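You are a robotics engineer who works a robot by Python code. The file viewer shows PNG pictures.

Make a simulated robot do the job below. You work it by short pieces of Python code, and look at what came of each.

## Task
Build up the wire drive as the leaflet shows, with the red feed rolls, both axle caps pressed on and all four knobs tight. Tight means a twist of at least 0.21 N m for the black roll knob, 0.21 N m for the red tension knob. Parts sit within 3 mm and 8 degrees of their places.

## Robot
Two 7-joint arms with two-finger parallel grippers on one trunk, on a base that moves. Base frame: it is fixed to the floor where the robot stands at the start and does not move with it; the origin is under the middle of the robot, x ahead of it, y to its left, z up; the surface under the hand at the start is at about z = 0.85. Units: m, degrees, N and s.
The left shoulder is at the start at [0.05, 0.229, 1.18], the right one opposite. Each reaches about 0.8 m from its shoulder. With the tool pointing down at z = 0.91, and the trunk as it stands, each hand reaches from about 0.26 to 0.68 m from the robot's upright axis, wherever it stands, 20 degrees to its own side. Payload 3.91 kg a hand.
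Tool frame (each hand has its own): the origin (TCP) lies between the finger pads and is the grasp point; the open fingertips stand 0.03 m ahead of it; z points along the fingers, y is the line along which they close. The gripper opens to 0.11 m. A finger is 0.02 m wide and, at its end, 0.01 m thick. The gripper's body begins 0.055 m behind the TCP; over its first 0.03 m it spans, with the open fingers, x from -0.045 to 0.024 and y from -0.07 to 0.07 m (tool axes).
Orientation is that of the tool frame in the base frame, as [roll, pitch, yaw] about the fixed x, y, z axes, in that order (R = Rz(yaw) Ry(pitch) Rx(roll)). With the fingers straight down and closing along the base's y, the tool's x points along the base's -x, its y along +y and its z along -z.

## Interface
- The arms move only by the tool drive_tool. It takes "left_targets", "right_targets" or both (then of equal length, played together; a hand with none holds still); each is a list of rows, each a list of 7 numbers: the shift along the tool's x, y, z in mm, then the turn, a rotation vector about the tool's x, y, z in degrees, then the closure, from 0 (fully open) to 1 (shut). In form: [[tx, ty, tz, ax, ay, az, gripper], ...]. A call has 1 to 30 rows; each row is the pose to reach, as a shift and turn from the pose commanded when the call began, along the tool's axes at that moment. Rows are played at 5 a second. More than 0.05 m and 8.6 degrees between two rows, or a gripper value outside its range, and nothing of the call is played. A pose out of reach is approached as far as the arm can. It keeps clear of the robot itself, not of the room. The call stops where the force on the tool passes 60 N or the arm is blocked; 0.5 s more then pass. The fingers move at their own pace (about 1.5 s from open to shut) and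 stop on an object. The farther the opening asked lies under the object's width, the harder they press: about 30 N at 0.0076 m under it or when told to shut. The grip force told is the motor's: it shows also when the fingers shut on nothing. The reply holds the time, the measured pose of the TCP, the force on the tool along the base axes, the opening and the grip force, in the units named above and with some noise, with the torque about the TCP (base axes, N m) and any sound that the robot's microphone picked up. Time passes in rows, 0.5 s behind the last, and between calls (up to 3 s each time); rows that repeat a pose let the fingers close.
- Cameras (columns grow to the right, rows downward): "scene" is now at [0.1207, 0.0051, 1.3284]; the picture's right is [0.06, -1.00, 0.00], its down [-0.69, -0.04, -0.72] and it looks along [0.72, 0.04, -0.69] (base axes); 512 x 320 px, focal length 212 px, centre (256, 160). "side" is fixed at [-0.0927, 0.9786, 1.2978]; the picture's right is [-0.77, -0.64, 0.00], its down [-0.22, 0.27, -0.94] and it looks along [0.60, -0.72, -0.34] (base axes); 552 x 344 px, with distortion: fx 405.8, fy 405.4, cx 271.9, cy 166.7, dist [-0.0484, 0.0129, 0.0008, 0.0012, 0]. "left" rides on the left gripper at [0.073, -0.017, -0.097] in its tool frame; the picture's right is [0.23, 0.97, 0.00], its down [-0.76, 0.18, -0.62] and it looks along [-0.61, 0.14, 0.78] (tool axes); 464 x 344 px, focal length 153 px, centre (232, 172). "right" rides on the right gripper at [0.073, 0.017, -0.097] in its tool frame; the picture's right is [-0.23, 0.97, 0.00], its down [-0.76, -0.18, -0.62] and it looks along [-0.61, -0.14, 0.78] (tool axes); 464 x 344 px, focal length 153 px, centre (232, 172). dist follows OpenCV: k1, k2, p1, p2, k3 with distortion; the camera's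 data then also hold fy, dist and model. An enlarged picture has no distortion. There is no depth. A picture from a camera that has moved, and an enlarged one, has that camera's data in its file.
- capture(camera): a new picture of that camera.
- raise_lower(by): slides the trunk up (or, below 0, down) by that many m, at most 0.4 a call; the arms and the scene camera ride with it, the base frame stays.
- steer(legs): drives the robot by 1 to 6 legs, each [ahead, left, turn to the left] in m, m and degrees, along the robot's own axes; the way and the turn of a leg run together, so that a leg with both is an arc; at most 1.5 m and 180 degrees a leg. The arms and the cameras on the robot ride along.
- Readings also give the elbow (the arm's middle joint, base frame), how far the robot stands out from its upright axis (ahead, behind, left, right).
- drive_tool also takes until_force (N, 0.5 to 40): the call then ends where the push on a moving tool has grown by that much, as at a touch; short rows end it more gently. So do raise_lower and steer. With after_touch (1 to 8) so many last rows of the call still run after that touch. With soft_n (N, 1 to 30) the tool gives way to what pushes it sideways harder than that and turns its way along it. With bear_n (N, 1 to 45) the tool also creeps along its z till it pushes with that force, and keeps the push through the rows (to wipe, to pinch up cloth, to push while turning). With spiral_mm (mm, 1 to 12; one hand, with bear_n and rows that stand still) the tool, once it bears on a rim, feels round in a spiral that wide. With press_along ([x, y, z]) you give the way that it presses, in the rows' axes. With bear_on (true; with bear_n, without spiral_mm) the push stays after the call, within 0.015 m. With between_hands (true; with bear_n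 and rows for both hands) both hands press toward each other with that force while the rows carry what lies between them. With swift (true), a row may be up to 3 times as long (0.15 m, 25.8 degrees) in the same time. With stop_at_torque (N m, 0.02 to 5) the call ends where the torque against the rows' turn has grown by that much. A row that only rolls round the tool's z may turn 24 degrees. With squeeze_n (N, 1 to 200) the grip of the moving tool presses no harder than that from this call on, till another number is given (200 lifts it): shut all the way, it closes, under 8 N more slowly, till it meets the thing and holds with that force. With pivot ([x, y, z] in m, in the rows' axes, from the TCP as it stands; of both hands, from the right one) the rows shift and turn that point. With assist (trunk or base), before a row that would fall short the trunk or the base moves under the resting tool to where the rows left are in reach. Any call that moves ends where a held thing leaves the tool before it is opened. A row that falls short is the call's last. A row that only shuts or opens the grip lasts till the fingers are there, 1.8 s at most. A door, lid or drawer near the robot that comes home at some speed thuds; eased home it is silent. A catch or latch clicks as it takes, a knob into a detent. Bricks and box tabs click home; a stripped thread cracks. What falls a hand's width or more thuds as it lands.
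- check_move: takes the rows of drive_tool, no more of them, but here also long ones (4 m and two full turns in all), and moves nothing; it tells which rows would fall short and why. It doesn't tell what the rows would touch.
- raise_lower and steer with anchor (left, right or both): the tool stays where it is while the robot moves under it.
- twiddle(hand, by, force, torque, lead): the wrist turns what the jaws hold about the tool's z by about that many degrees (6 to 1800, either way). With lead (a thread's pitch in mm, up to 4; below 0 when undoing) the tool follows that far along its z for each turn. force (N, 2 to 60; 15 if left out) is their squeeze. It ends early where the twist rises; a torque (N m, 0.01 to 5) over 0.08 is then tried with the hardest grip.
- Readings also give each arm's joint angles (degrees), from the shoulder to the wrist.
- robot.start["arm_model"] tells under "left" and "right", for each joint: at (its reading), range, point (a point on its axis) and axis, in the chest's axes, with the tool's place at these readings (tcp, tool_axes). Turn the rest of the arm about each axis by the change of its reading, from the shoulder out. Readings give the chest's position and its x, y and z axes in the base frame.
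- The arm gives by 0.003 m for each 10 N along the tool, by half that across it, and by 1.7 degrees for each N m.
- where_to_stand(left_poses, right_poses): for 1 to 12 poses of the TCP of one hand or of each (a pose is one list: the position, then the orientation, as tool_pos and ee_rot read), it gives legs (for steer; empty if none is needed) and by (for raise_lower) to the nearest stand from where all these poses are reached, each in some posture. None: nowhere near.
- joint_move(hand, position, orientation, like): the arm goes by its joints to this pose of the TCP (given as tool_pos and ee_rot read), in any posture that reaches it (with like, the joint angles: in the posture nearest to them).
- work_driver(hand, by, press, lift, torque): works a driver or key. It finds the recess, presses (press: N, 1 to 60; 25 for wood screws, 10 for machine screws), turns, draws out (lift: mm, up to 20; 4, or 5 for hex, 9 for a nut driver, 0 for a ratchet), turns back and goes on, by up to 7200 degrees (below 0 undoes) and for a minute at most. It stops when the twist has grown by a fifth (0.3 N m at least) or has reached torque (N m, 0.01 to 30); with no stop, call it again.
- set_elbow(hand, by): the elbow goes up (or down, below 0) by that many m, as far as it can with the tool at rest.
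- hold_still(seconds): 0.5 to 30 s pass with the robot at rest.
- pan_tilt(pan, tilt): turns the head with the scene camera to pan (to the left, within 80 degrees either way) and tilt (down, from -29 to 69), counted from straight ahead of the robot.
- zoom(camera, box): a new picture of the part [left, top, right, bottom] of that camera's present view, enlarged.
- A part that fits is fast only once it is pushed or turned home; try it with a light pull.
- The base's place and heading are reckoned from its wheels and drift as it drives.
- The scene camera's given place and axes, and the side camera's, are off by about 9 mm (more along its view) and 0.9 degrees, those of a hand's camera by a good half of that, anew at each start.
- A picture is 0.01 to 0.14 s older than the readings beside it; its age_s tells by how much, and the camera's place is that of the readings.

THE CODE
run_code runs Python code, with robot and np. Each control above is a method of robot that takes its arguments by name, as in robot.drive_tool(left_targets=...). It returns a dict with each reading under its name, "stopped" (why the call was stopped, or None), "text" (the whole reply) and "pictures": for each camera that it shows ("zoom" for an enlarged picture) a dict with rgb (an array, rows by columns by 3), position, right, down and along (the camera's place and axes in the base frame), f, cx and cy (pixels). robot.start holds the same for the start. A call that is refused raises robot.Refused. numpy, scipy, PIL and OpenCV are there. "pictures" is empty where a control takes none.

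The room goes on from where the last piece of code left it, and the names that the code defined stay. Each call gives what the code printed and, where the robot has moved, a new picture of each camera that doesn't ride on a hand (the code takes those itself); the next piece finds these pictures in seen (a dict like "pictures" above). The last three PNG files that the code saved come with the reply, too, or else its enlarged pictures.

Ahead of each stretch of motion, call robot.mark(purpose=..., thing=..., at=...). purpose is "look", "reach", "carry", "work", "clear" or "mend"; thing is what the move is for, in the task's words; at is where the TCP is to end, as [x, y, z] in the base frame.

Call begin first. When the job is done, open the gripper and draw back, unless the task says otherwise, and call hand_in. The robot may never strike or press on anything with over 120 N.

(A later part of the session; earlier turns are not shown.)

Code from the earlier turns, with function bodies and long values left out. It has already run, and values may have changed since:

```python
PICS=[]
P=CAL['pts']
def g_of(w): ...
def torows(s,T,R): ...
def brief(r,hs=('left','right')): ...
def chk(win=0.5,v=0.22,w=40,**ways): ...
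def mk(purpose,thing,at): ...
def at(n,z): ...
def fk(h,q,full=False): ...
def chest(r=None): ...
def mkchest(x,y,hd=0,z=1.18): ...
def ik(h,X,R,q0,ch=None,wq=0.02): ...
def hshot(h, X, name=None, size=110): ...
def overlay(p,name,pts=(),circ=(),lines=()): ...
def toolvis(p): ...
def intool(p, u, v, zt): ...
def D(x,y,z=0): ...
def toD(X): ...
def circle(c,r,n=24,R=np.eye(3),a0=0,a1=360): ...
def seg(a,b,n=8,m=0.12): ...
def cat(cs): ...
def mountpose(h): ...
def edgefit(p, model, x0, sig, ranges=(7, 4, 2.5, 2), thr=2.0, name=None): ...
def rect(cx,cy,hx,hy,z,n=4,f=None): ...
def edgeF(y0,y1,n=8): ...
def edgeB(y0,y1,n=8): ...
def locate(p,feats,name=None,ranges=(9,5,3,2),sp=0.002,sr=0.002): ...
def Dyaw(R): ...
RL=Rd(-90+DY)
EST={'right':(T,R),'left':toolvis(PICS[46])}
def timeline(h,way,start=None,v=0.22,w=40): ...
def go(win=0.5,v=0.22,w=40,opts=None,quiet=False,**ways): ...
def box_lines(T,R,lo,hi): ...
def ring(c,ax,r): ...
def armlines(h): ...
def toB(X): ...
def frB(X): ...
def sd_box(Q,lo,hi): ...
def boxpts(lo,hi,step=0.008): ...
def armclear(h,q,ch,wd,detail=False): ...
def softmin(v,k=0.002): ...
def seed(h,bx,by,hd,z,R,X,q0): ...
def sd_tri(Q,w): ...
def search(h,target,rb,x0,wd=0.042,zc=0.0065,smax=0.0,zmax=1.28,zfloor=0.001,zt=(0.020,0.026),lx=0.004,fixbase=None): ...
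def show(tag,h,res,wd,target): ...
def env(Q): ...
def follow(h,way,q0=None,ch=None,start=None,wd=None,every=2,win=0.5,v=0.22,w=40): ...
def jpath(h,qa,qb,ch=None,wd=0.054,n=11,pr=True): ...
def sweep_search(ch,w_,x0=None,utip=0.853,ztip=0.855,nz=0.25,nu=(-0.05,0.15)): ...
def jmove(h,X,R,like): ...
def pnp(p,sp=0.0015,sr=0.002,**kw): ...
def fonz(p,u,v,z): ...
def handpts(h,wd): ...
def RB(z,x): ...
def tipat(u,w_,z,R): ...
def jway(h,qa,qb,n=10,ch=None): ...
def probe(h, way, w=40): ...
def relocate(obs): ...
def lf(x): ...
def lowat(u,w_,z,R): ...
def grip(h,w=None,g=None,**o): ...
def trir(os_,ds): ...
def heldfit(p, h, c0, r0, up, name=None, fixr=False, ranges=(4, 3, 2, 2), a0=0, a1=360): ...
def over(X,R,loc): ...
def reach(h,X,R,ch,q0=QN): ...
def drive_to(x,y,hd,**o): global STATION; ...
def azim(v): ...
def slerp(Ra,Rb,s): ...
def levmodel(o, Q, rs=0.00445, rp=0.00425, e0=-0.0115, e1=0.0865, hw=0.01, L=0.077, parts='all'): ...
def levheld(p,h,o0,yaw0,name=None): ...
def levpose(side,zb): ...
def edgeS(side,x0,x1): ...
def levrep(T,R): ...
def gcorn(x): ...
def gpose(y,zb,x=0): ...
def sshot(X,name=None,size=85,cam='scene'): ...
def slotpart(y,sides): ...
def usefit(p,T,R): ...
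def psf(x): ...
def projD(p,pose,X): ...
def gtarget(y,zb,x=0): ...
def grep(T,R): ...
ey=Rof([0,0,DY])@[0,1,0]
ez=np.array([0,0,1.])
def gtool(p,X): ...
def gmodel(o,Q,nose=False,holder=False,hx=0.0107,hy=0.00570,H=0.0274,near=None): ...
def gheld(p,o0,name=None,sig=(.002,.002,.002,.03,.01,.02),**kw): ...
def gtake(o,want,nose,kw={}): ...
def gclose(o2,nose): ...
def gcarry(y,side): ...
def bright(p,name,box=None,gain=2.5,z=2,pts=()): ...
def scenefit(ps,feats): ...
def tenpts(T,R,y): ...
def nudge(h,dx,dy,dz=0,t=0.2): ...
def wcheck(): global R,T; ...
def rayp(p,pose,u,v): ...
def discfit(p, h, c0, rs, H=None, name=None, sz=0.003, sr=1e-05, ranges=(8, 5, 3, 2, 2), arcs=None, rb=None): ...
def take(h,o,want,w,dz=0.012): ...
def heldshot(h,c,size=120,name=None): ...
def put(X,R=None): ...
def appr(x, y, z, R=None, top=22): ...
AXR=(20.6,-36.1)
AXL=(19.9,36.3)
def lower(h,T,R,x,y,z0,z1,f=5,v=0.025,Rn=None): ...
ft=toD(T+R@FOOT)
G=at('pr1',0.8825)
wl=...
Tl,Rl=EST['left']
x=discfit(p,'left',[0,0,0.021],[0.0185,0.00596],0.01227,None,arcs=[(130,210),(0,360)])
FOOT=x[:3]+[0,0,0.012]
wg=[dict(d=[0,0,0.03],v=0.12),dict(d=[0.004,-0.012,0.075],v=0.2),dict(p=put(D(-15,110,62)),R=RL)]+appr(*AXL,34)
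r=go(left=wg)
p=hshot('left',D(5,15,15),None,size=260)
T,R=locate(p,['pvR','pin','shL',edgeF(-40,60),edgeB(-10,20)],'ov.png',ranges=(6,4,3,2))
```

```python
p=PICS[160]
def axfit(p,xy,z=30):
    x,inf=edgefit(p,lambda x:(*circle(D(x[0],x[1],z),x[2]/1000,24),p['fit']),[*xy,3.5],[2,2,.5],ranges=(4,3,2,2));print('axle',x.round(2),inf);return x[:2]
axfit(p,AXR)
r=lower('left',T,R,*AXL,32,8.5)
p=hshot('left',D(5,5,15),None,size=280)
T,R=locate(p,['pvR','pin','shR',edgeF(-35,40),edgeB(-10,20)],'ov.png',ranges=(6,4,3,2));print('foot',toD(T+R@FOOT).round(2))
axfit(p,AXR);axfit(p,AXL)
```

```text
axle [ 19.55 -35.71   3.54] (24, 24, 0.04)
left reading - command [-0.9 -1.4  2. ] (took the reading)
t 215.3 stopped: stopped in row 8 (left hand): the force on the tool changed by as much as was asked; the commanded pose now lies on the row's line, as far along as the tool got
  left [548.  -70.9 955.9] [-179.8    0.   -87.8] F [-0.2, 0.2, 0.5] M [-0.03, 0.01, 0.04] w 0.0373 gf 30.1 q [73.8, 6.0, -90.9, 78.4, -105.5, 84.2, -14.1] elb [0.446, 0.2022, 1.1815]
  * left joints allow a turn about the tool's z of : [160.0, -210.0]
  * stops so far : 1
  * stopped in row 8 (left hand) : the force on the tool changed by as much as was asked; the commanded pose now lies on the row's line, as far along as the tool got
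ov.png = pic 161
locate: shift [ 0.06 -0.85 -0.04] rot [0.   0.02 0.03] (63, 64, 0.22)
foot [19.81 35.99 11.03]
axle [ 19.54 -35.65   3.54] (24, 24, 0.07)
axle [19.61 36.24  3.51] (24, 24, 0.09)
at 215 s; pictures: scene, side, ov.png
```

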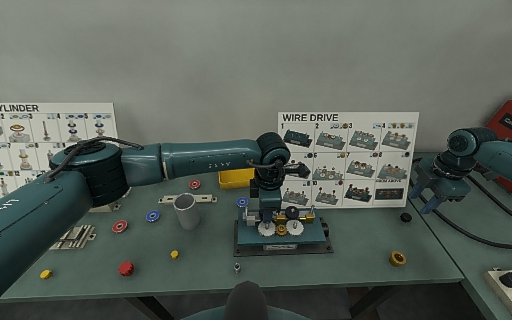

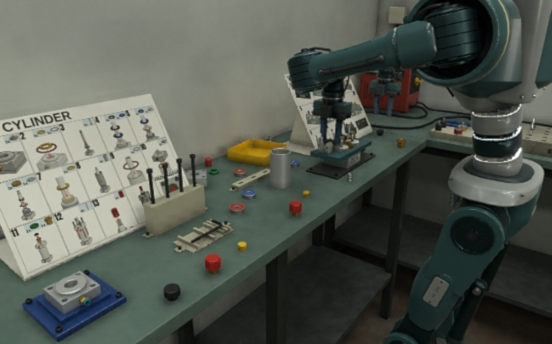

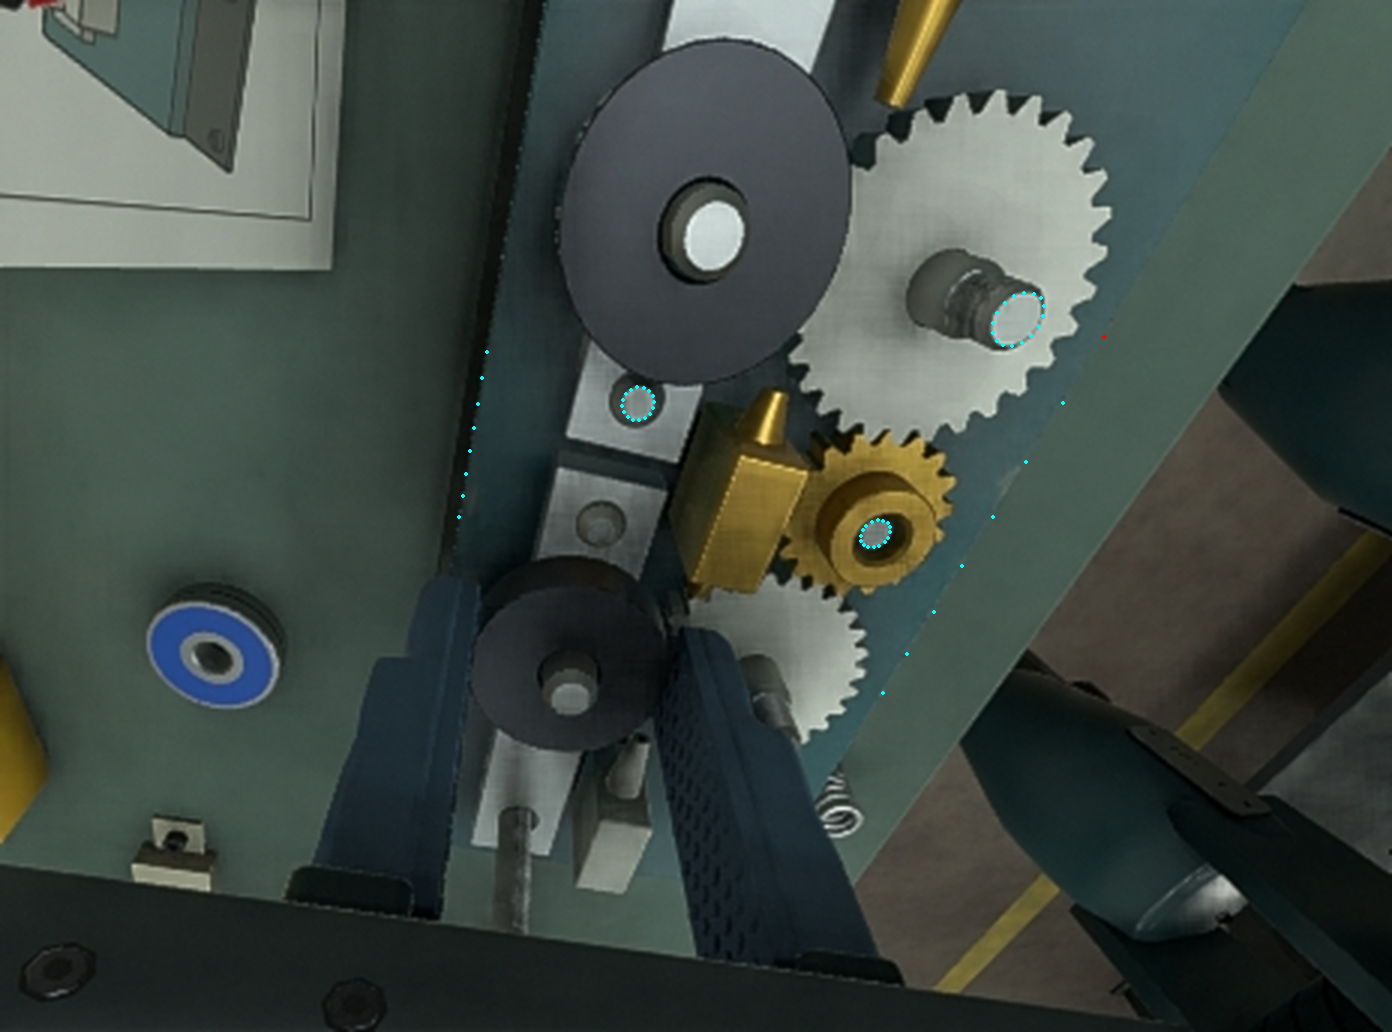

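```python
EST['left']=(T,R); AXR=(19.55,-35.7);AXL=(19.6,36.25)
print(P['cap2'],P['cap1'])
G=at('cap2',0.885)
wl=[dict(d=[0,0,0.018],v=0.08),dict(d=[0,0.002,0.032],v=0.17,R=RL),dict(p=D(-20,100,92),w=0.034),dict(p=G+[0.004,-0.035,0.085],w=0.03),dict(p=G+[0,0,0.05],v=0.18),dict(p=G+[0,0,0.02],v=0.1)]
q,st=follow('left',wl,every=2)
mk('clear','pressure roll',T+[0,0,0.05]); grip('left',0.043)
mk('reach','axle cap',G); r=go(left=wl)
p=hshot('left',P['cap2'],'l_cap.png',size=90)
ps=sshot(D(0,0,10),'s_g.png',90)
```

```text
[0.4687 0.1699 0.8633] [0.4192 0.4663 0.8633]
2 [546. -92. 970.] [  75.    6.  -90.   79. -105.   86.  -14.] err 0.0 elb [ 455.  194. 1187.] restH -16.3 zmin 0.9403
4 [ 529.  -63. 1005.] [  78.   13.  -89.   90. -102.   89.  -10.] err 0.0 elb [ 458.  228. 1205.] restH 15.0 zmin 0.9746
6 [498.  15. 994.] [  76.   28.  -90.  107. -103.   88.   -8.] err 0.0 elb [ 437.  309. 1202.] restH 37.2 zmin 0.9644
8 [482.  97. 973.] [  74.   43.  -92.  116. -106.   84.  -13.] err 0.0 elb [ 394.  382. 1202.] restH 40.3 zmin 0.9429
10 [475. 147. 932.] [  69.   52.  -94.  116. -111.   78.  -20.] err 0.0 elb [ 360.  416. 1192.] restH 40.6 zmin 0.9015
12 [475. 151. 906.] [  66.   51.  -95.  114. -114.   75.  -20.] err 0.0 elb [ 357.  414. 1181.] restH 22.0 zmin 0.8755
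13 [475. 151. 905.] [  66.   51.  -95.  114. -114.   75.  -21.] err 0.0 elb [ 357.  414. 1181.] restH 21.8 zmin 0.875
left width 0.0429 force 0.0 F [0.4, 0.0, -0.1] t 215.8 None
left reading - command [ 0.1  0.4 -1.5] 
t 218.7 stopped: None
  left [468.8 170.2 903.5] [180.    0.1 -87.8] F [0.7, 0.4, 0.1] M [0.02, 0.0, 0.01] w 0.0299 gf 0.1 q [65.3, 51.2, -94.6, 113.9, -114.5, 75.2, -20.9] elb [0.3425, 0.42, 1.1791]
  * left joints allow a turn about the tool's z of : [160.0, -200.0]
  * stops so far : 1
l_cap.png = pic 162 left f 789.1
s_g.png = pic 163 scene f 1205.1
at 219 s; pictures: scene, side, l_cap.png, s_g.png
```

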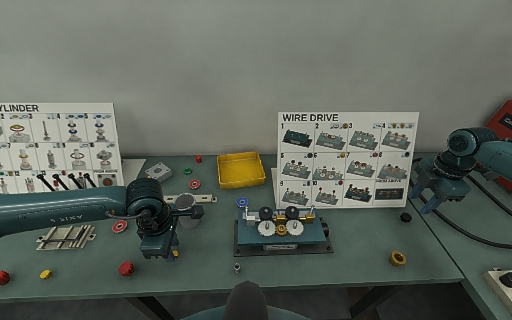

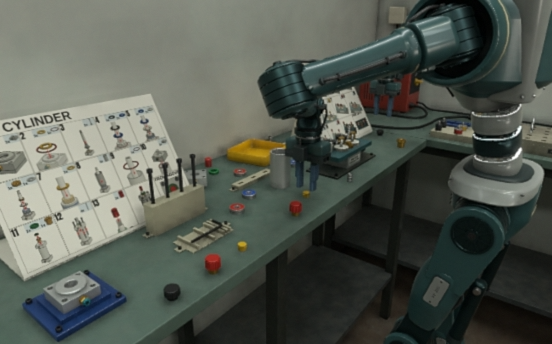

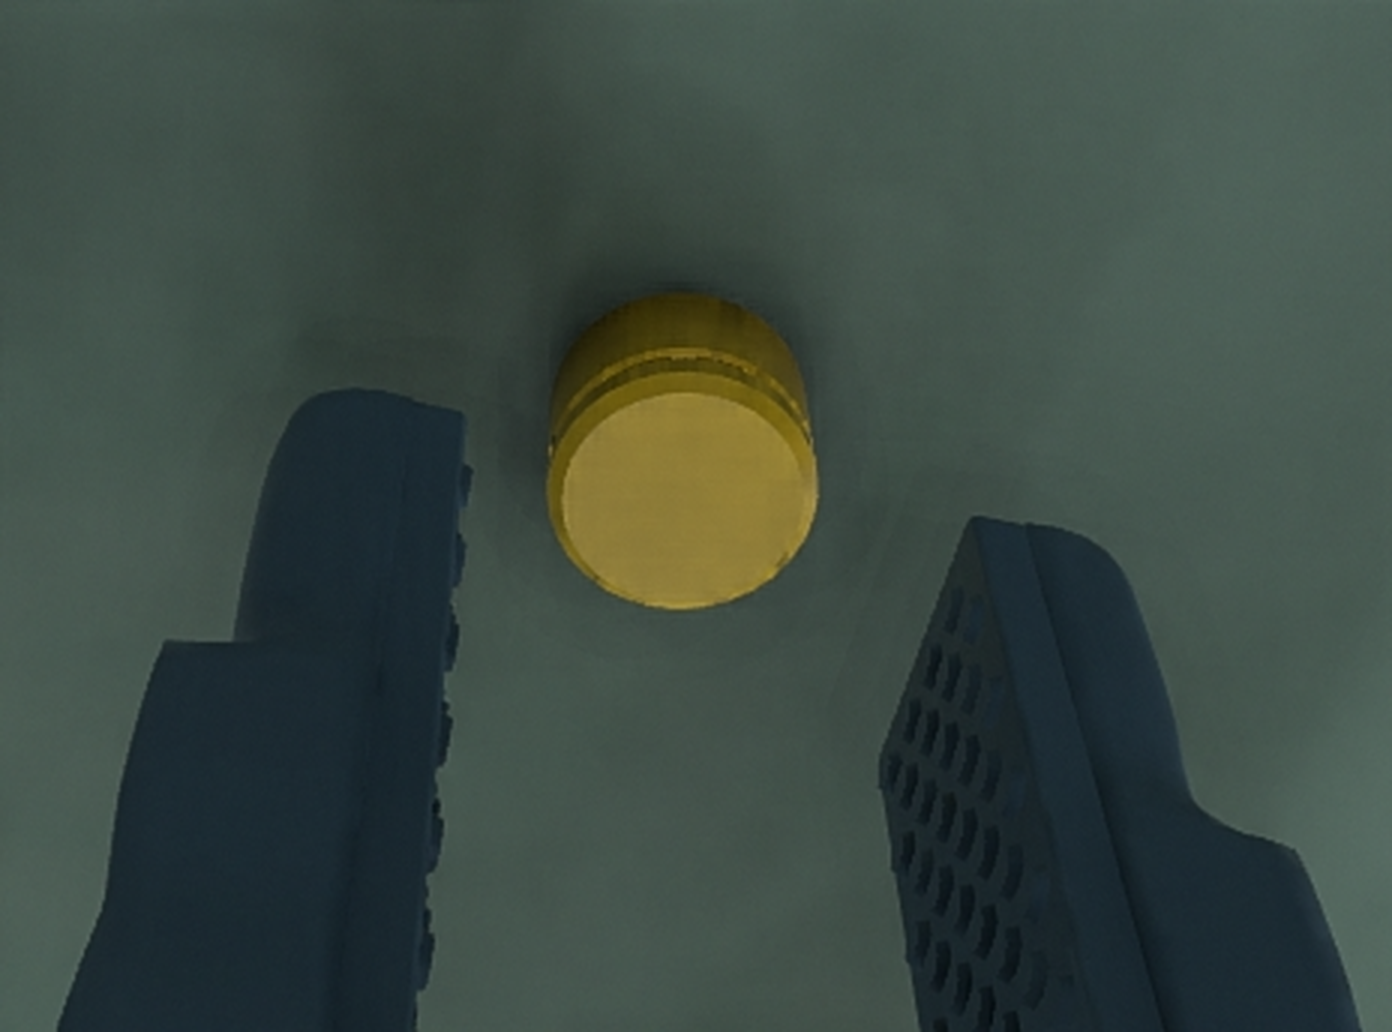

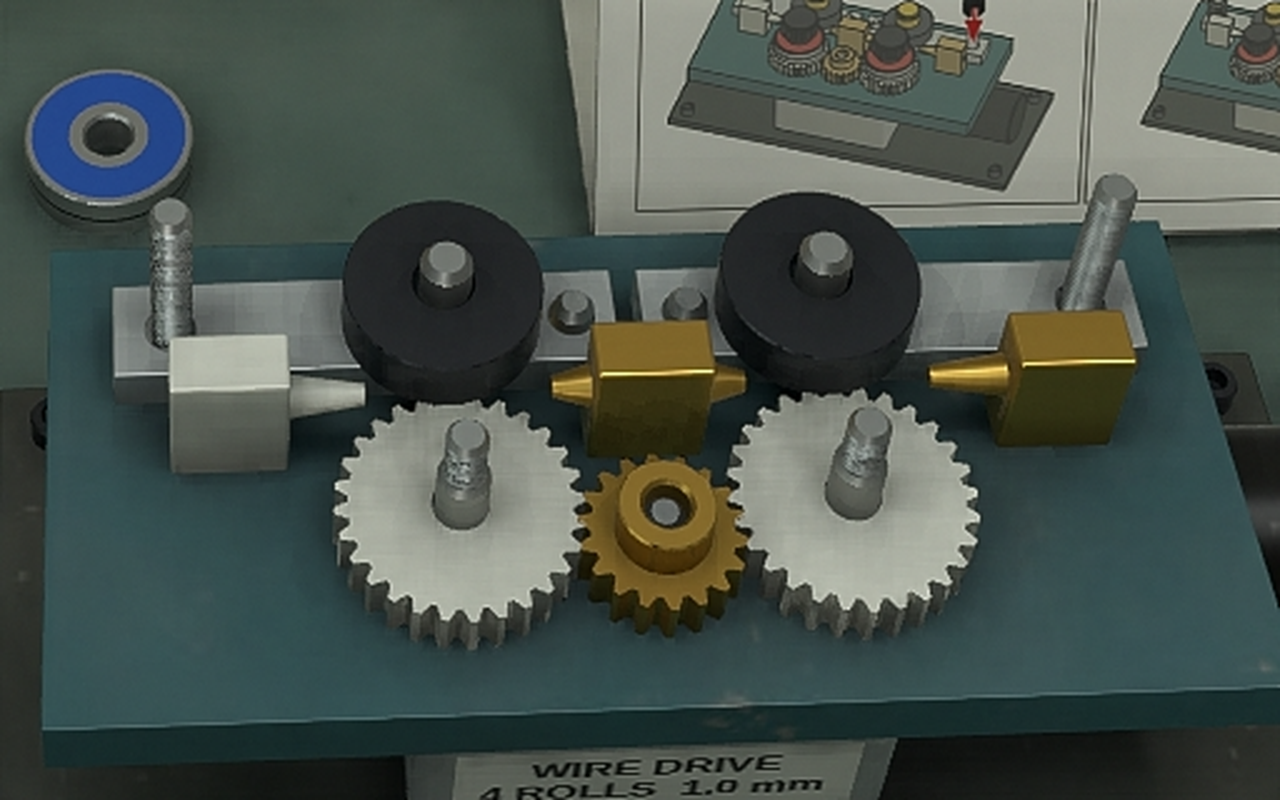

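```python
p=PICS[162];Tl,Rl=EST['left'];c0=Rl.T@(at('cap2',0.863)-Tl);print(c0,gtool(p,at('cap2',0.863)))
x=discfit(p,'left',c0,[0.008],0.012,'ov.png',sz=1e-5,sr=.002,rb=0.0087,arcs=[(-130,100)],ranges=(5,3,2,2))
for uv in [(547,480),(818,490),(684,293),(684,352),(684,372),(680,608)]: print((intool(p,*uv,c0[2]+0.001)*1000).round(1))
```

```text
[ 0.    -0.     0.042] [-0.      0.0012  0.0405]
ov.png = pic 162
disc [-0.18  0.42 42.    8.08 13.52] (49, 50, 0.16)
[-1.1 -8.7 43. ]
[ 2.1  9.2 43. ]
[14. -3. 43.]
[10. -2. 43.]
[ 8.6 -1.7 43. ]
[-9.   2.4 43. ]
at 219 s; pictures: ov.png
```

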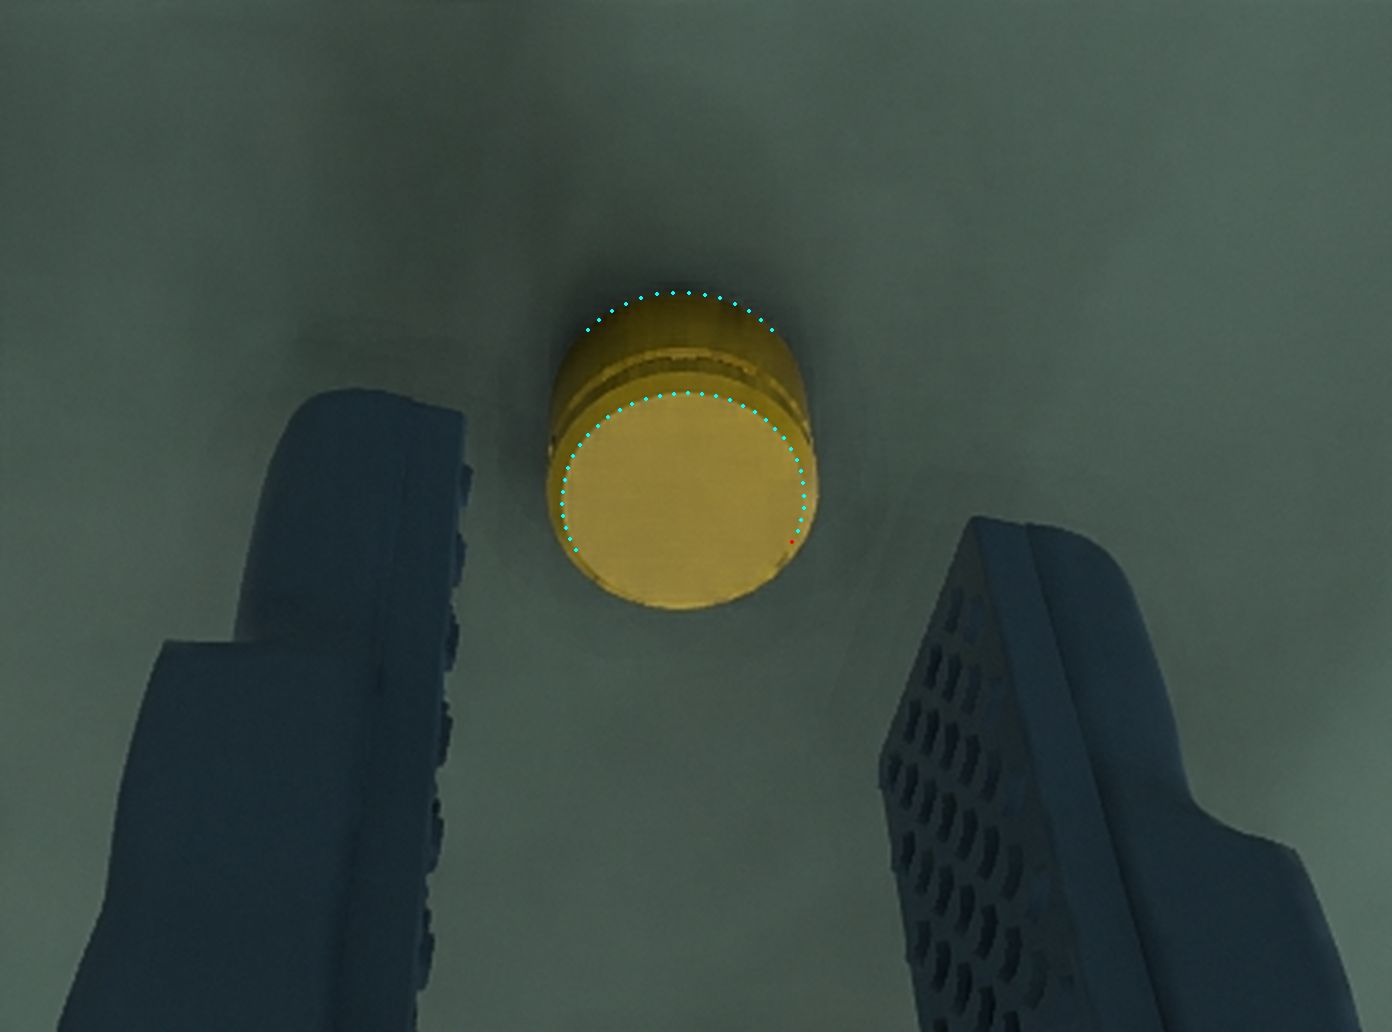

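```python
CAPK=dict(rb=0.0087,arcs=[(-130,100)])
x=discfit(PICS[162],'left',c0,[0.008],0.0125,None,sz=.002,ranges=(5,3,2,2),**CAPK)
r=take('left',x[:3],np.array([0,0.0002,0.0218]),0.027,dz=0.01)
p=heldshot('left',[0,0,0.024],90)
x=discfit(p,'left',[0,0,0.0218],[0.008],None,'ov.png',sz=.002,arcs=[(-60,40)])
x=discfit(p,'left',x[:3],[0.008,0.008],0.0128,'ov.png',sz=.002,rb=0.0087,arcs=[(-70,60),(120,215)],ranges=(3,2,2))
```

```text
disc [ 1.11  0.08 39.75  8.   12.5 ] (48, 50, 0.51)
left width 0.0169 force 29.9 F [0.3, -0.3, -0.1] t 220.4 None
ov.png = pic 164
disc [-0.65 -0.09 21.69  8.  ] (36, 36, 0.1)
ov.png = pic 164
disc [ 0.18 -0.38 20.22  8.    8.   12.8 ] (86, 86, 0.16)
at 220 s; pictures: scene, side, ov.png
```

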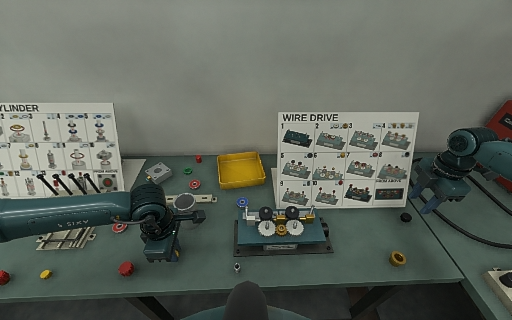

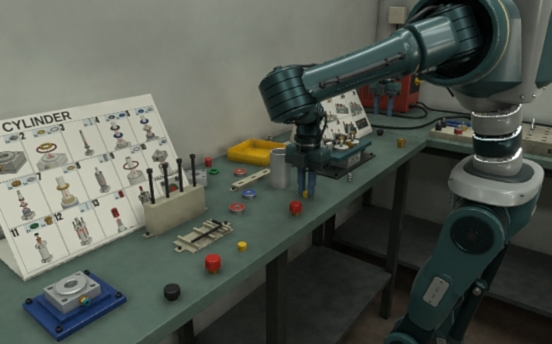

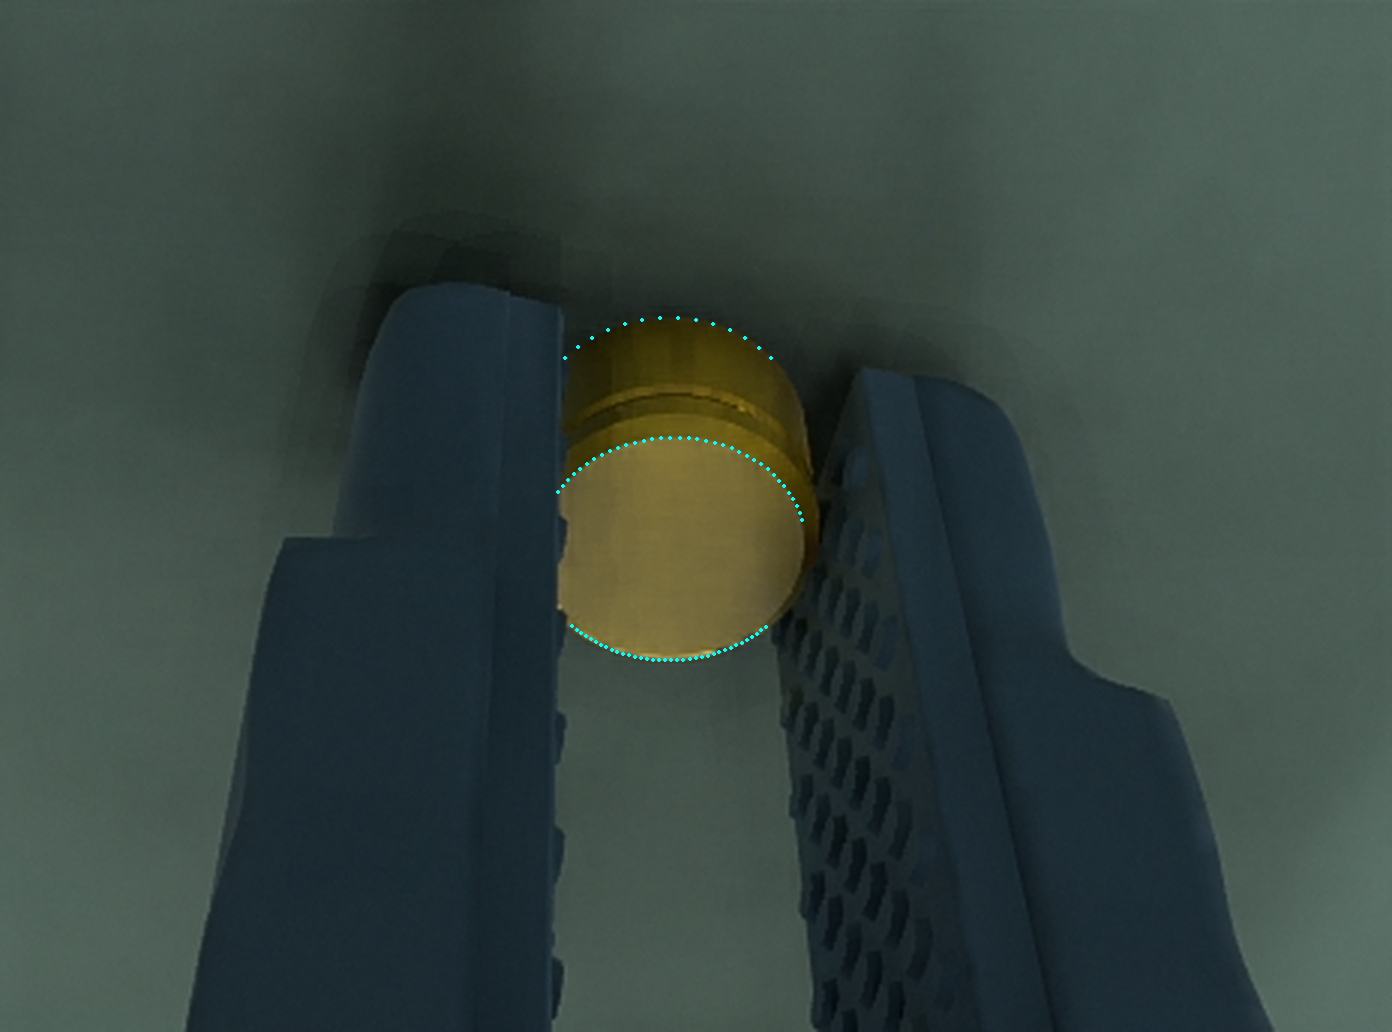

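```python
CT=np.array([-0.0005,-0.0001,0.0214]);FOOT=CT+[0,0,0.0125]
wg=[dict(d=[0,0,0.03],v=0.12),dict(d=[0.004,-0.03,0.07],v=0.2),dict(p=put(D(-20,110,60)),R=RL)]+appr(*AXR,34)
q,st=follow('left',wg,every=2,wd=0.018)
mk('carry','axle cap',put(D(*AXR,22)))
r=go(left=wg)
p=hshot('left',D(5,-45,15),None,size=260)
FR=lambda:['studR','shR',edgeF(-108,-10),edgeB(-108,-60),edgeS(-1,-52,42)]
T,R=locate(p,FR(),'ov.png',ranges=(6,4,3,2));print('foot',toD(T+R@FOOT).round(2))
ps=sshot(D(15,-36,30),'s_g.png',60)
```

```text
2 [475. 149. 906.] [  65.   51.  -94.  114. -114.   75.  -20.] err 0.0 elb [ 358.  413. 1179.] restH 22.2 zmin 0.8763
4 [478. 124. 970.] [  73.   49.  -92.  118. -107.   82.  -16.] err 0.0 elb [ 376.  403. 1204.] restH 49.1 zmin 0.9395
6 [492.  52. 997.] [  79.   35.  -93.  112. -102.   85.   -9.] err 0.0 elb [ 423.  343. 1217.] restH 56.2 zmin 0.9667
8 [ 510.  -32. 1005.] [ 85.  19. -97.  99. -96.  82.  -6.] err 0.0 elb [ 458.  261. 1240.] restH 15.8 zmin 0.9754
10 [ 530. -110. 1004.] [ 85.   4. -98.  81. -94.  81.  -9.] err 0.0 elb [ 465.  180. 1240.] restH 14.3 zmin 0.9738
12 [ 544. -159.  991.] [ 83.  -7. -98.  66. -94.  81. -13.] err 0.0 elb [ 455.  124. 1229.] restH 1.0 zmin 0.9606
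14 [ 545. -162.  981.] [ 82.  -8. -99.  65. -94.  80. -14.] err 0.0 elb [ 454.  119. 1225.] restH -9.1 zmin 0.9505
15 [ 545. -162.  980.] [ 82.  -8. -99.  65. -94.  80. -14.] err 0.0 elb [ 454.  119. 1225.] restH -9.1 zmin 0.9505
left reading - command [-0.6 -1.8 -1.1] 
t 223.6 stopped: None
  left [ 550.3 -141.8  979.4] [179.8  -0.3 -87.8] F [-0.3, 0.3, 0.1] M [0.01, 0.02, 0.01] w 0.0169 gf 30.6 q [76.1, -7.1, -89.2, 64.9, -103.4, 86.2, -15.1] elb [0.4444, 0.1311, 1.1967]
  * left joints allow a turn about the tool's z of : [150.0, -190.0]
  * stops so far : 1
ov.png = pic 165
locate: shift [-0.6  -0.37  0.79] rot [-0.06  0.01  0.03] (56, 58, 0.34)
foot [ 18.77 -35.2   34.48]
s_g.png = pic 166 scene f 1807.6
at 224 s; pictures: scene, side, ov.png, s_g.png
```

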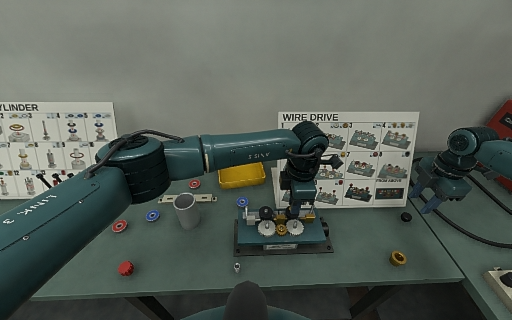

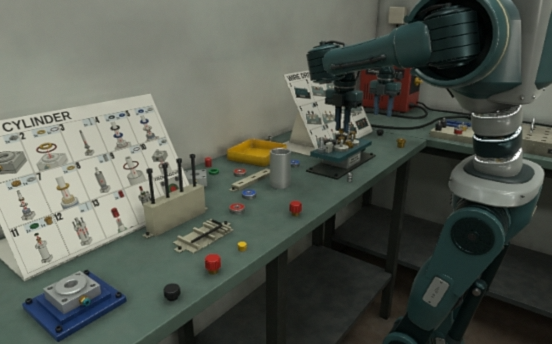

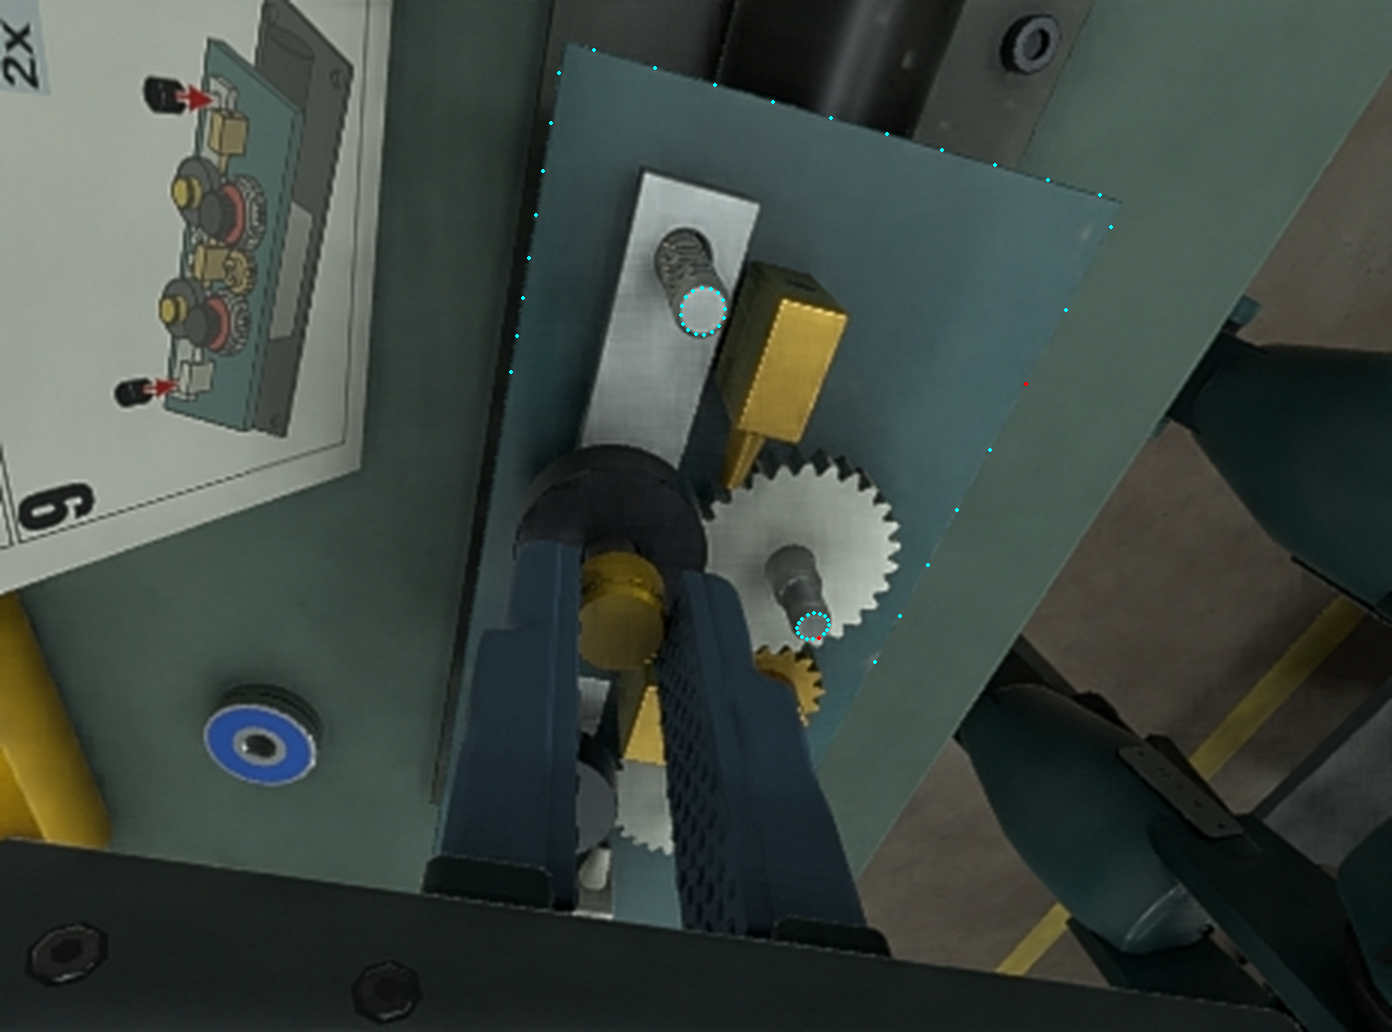

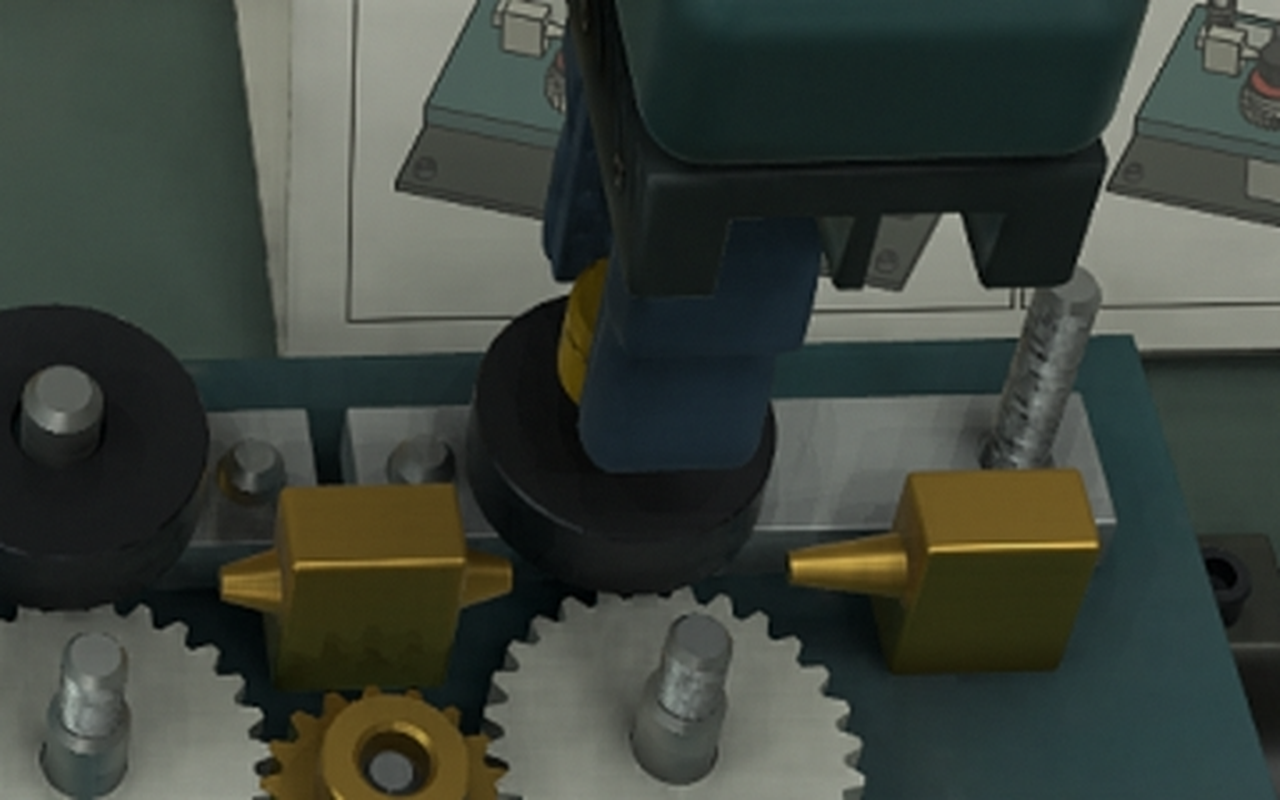

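```python
r=lower('left',T,R,19.8,-35.7,32,20.5,f=5,v=0.015)
def capcheck(feats,X):
    global T,R
    p=hshot('left',X,None,size=260)
    T,R=locate(p,feats,None,ranges=(6,4,3,2))
    pc=heldshot('left',[0.005,0,0.028],90)
    x=discfit(pc,'left',CT,[0.008],None,'ov.png',sz=.0015,arcs=[(-70,60)])
    print('foot if not slipped',toD(T+R@FOOT).round(2),'top by fit',toD(T+R@x[:3]).round(2)); return pc
pc=capcheck(FR(),D(5,-45,15))
```

```text
left reading - command [-0.2 -1.   2.6] (took the reading)
t 225.6 stopped: stopped in row 7 (left hand): the force on the tool changed by as much as was asked; the commanded pose now lies on the row's line, as far along as the tool got
  left [ 551.8 -142.3  969.6] [180.   -0.4 -87.9] F [1.0, -3.4, 1.4] M [-0.08, -0.03, -0.03] w 0.0169 gf 29.9 q [75.3, -7.4, -89.8, 63.9, -104.0, 85.1, -15.6] elb [0.4446, 0.1304, 1.187]
  * left joints allow a turn about the tool's z of : [150.0, -190.0]
  * heard : snap
  * stops so far : 1
  * stopped in row 7 (left hand) : the force on the tool changed by as much as was asked; the commanded pose now lies on the row's line, as far along as the tool got
locate: shift [ 0.04 -1.09  2.06] rot [-0.06  0.    0.05] (55, 58, 0.36)
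ov.png = pic 168
disc [ 1.36 -0.25 21.06  8.  ] (32, 36, 0.42)
foot if not slipped [ 19.7  -36.51  24.32] top by fit [ 19.87 -38.28  37.17]
at 226 s; pictures: scene, side, ov.png
```

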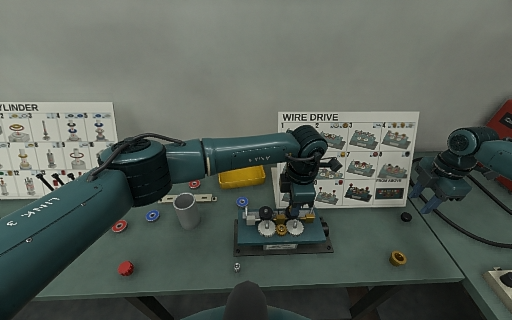

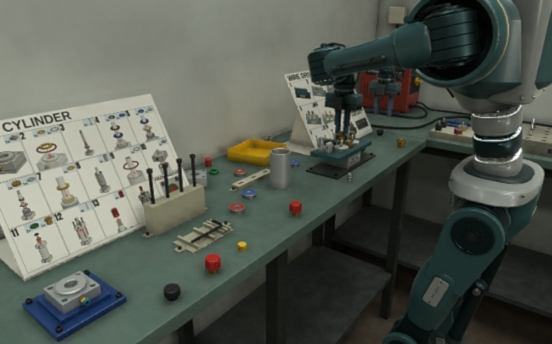

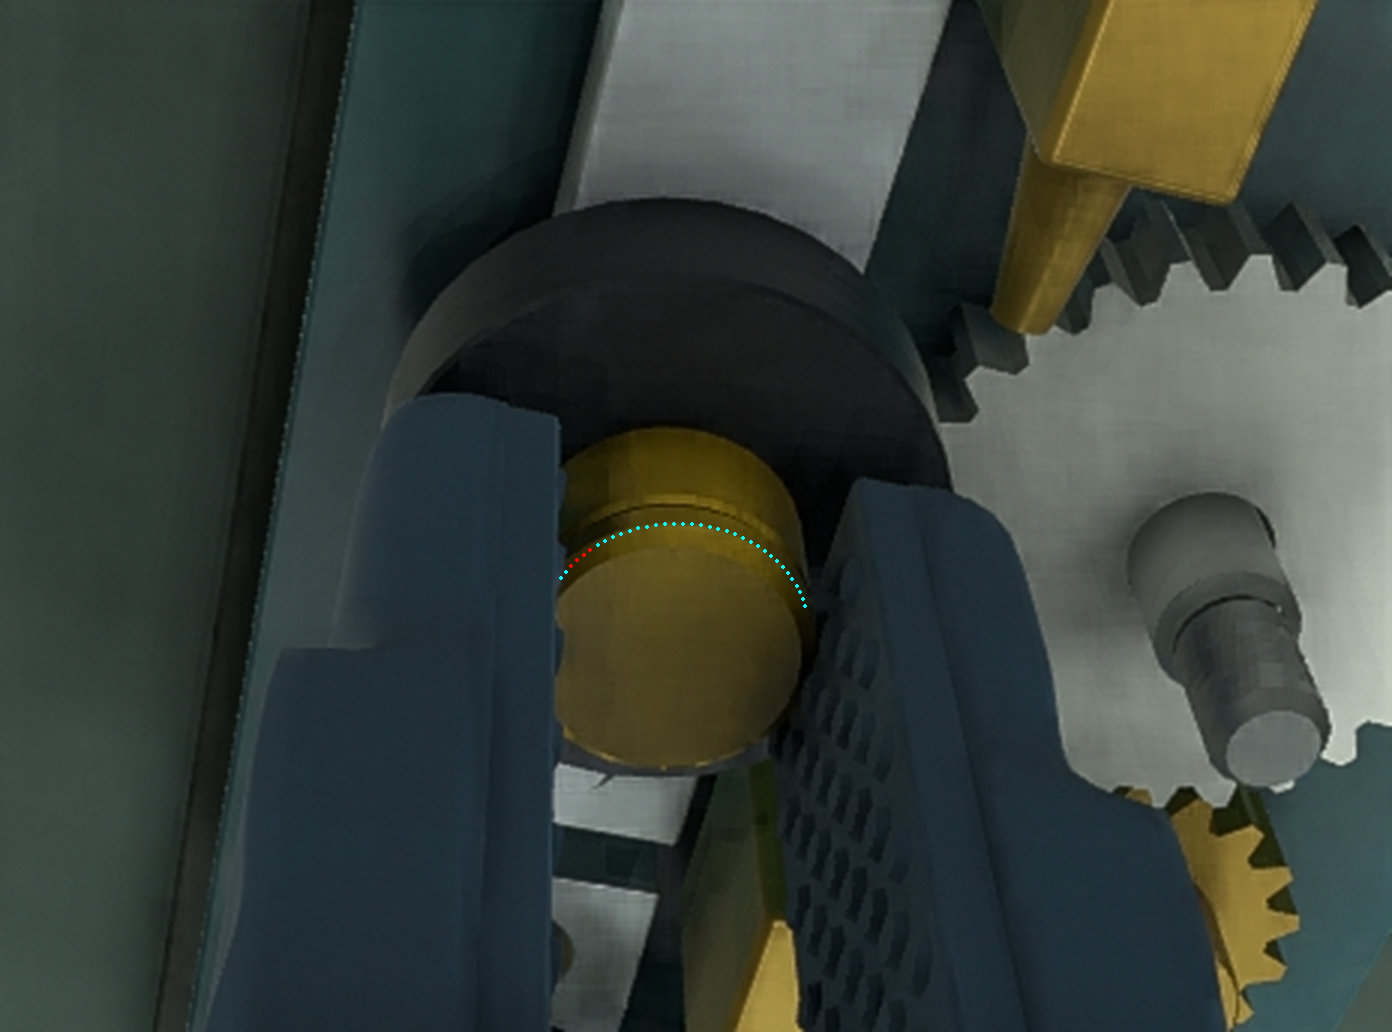

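```python
EST['left']=(T,R)
mk('work','axle cap',T-[0,0,0.001])
r=go(left=[dict(d=-ez*0.0075-ey*0.0002,v=0.015)],win=0.2,opts=dict(until_force=15))
pc=capcheck(FR(),D(5,-45,15))
```

```text
left reading - command [ 0.1 -0.   6.3] (took the reading)
t 227.0 stopped: stopped in row 4 (left hand): the force on the tool changed by as much as was asked; the commanded pose now lies on the row's line, as far along as the tool got
  left [ 552.  -142.2  969.6] [-179.8   -0.6  -87.9] F [0.5, -1.5, 2.9] M [0.02, 0.01, -0.02] w 0.0169 gf 30.2 q [75.3, -7.3, -89.9, 64.2, -104.1, 84.8, -15.5] elb [0.4446, 0.1304, 1.187]
  * left joints allow a turn about the tool's z of : [150.0, -190.0]
  * stops so far : 1
  * stopped in row 4 (left hand) : the force on the tool changed by as much as was asked; the commanded pose now lies on the row's line, as far along as the tool got
locate: shift [-0.34  0.01  1.4 ] rot [-0.07  0.01  0.04] (57, 58, 0.4)
ov.png = pic 170
disc [ 0.93  0.15 21.64  8.  ] (31, 36, 0.42)
foot if not slipped [ 20.14 -36.53  24.56] top by fit [ 19.85 -37.84  36.83]
at 227 s; pictures: scene, side, ov.png
```

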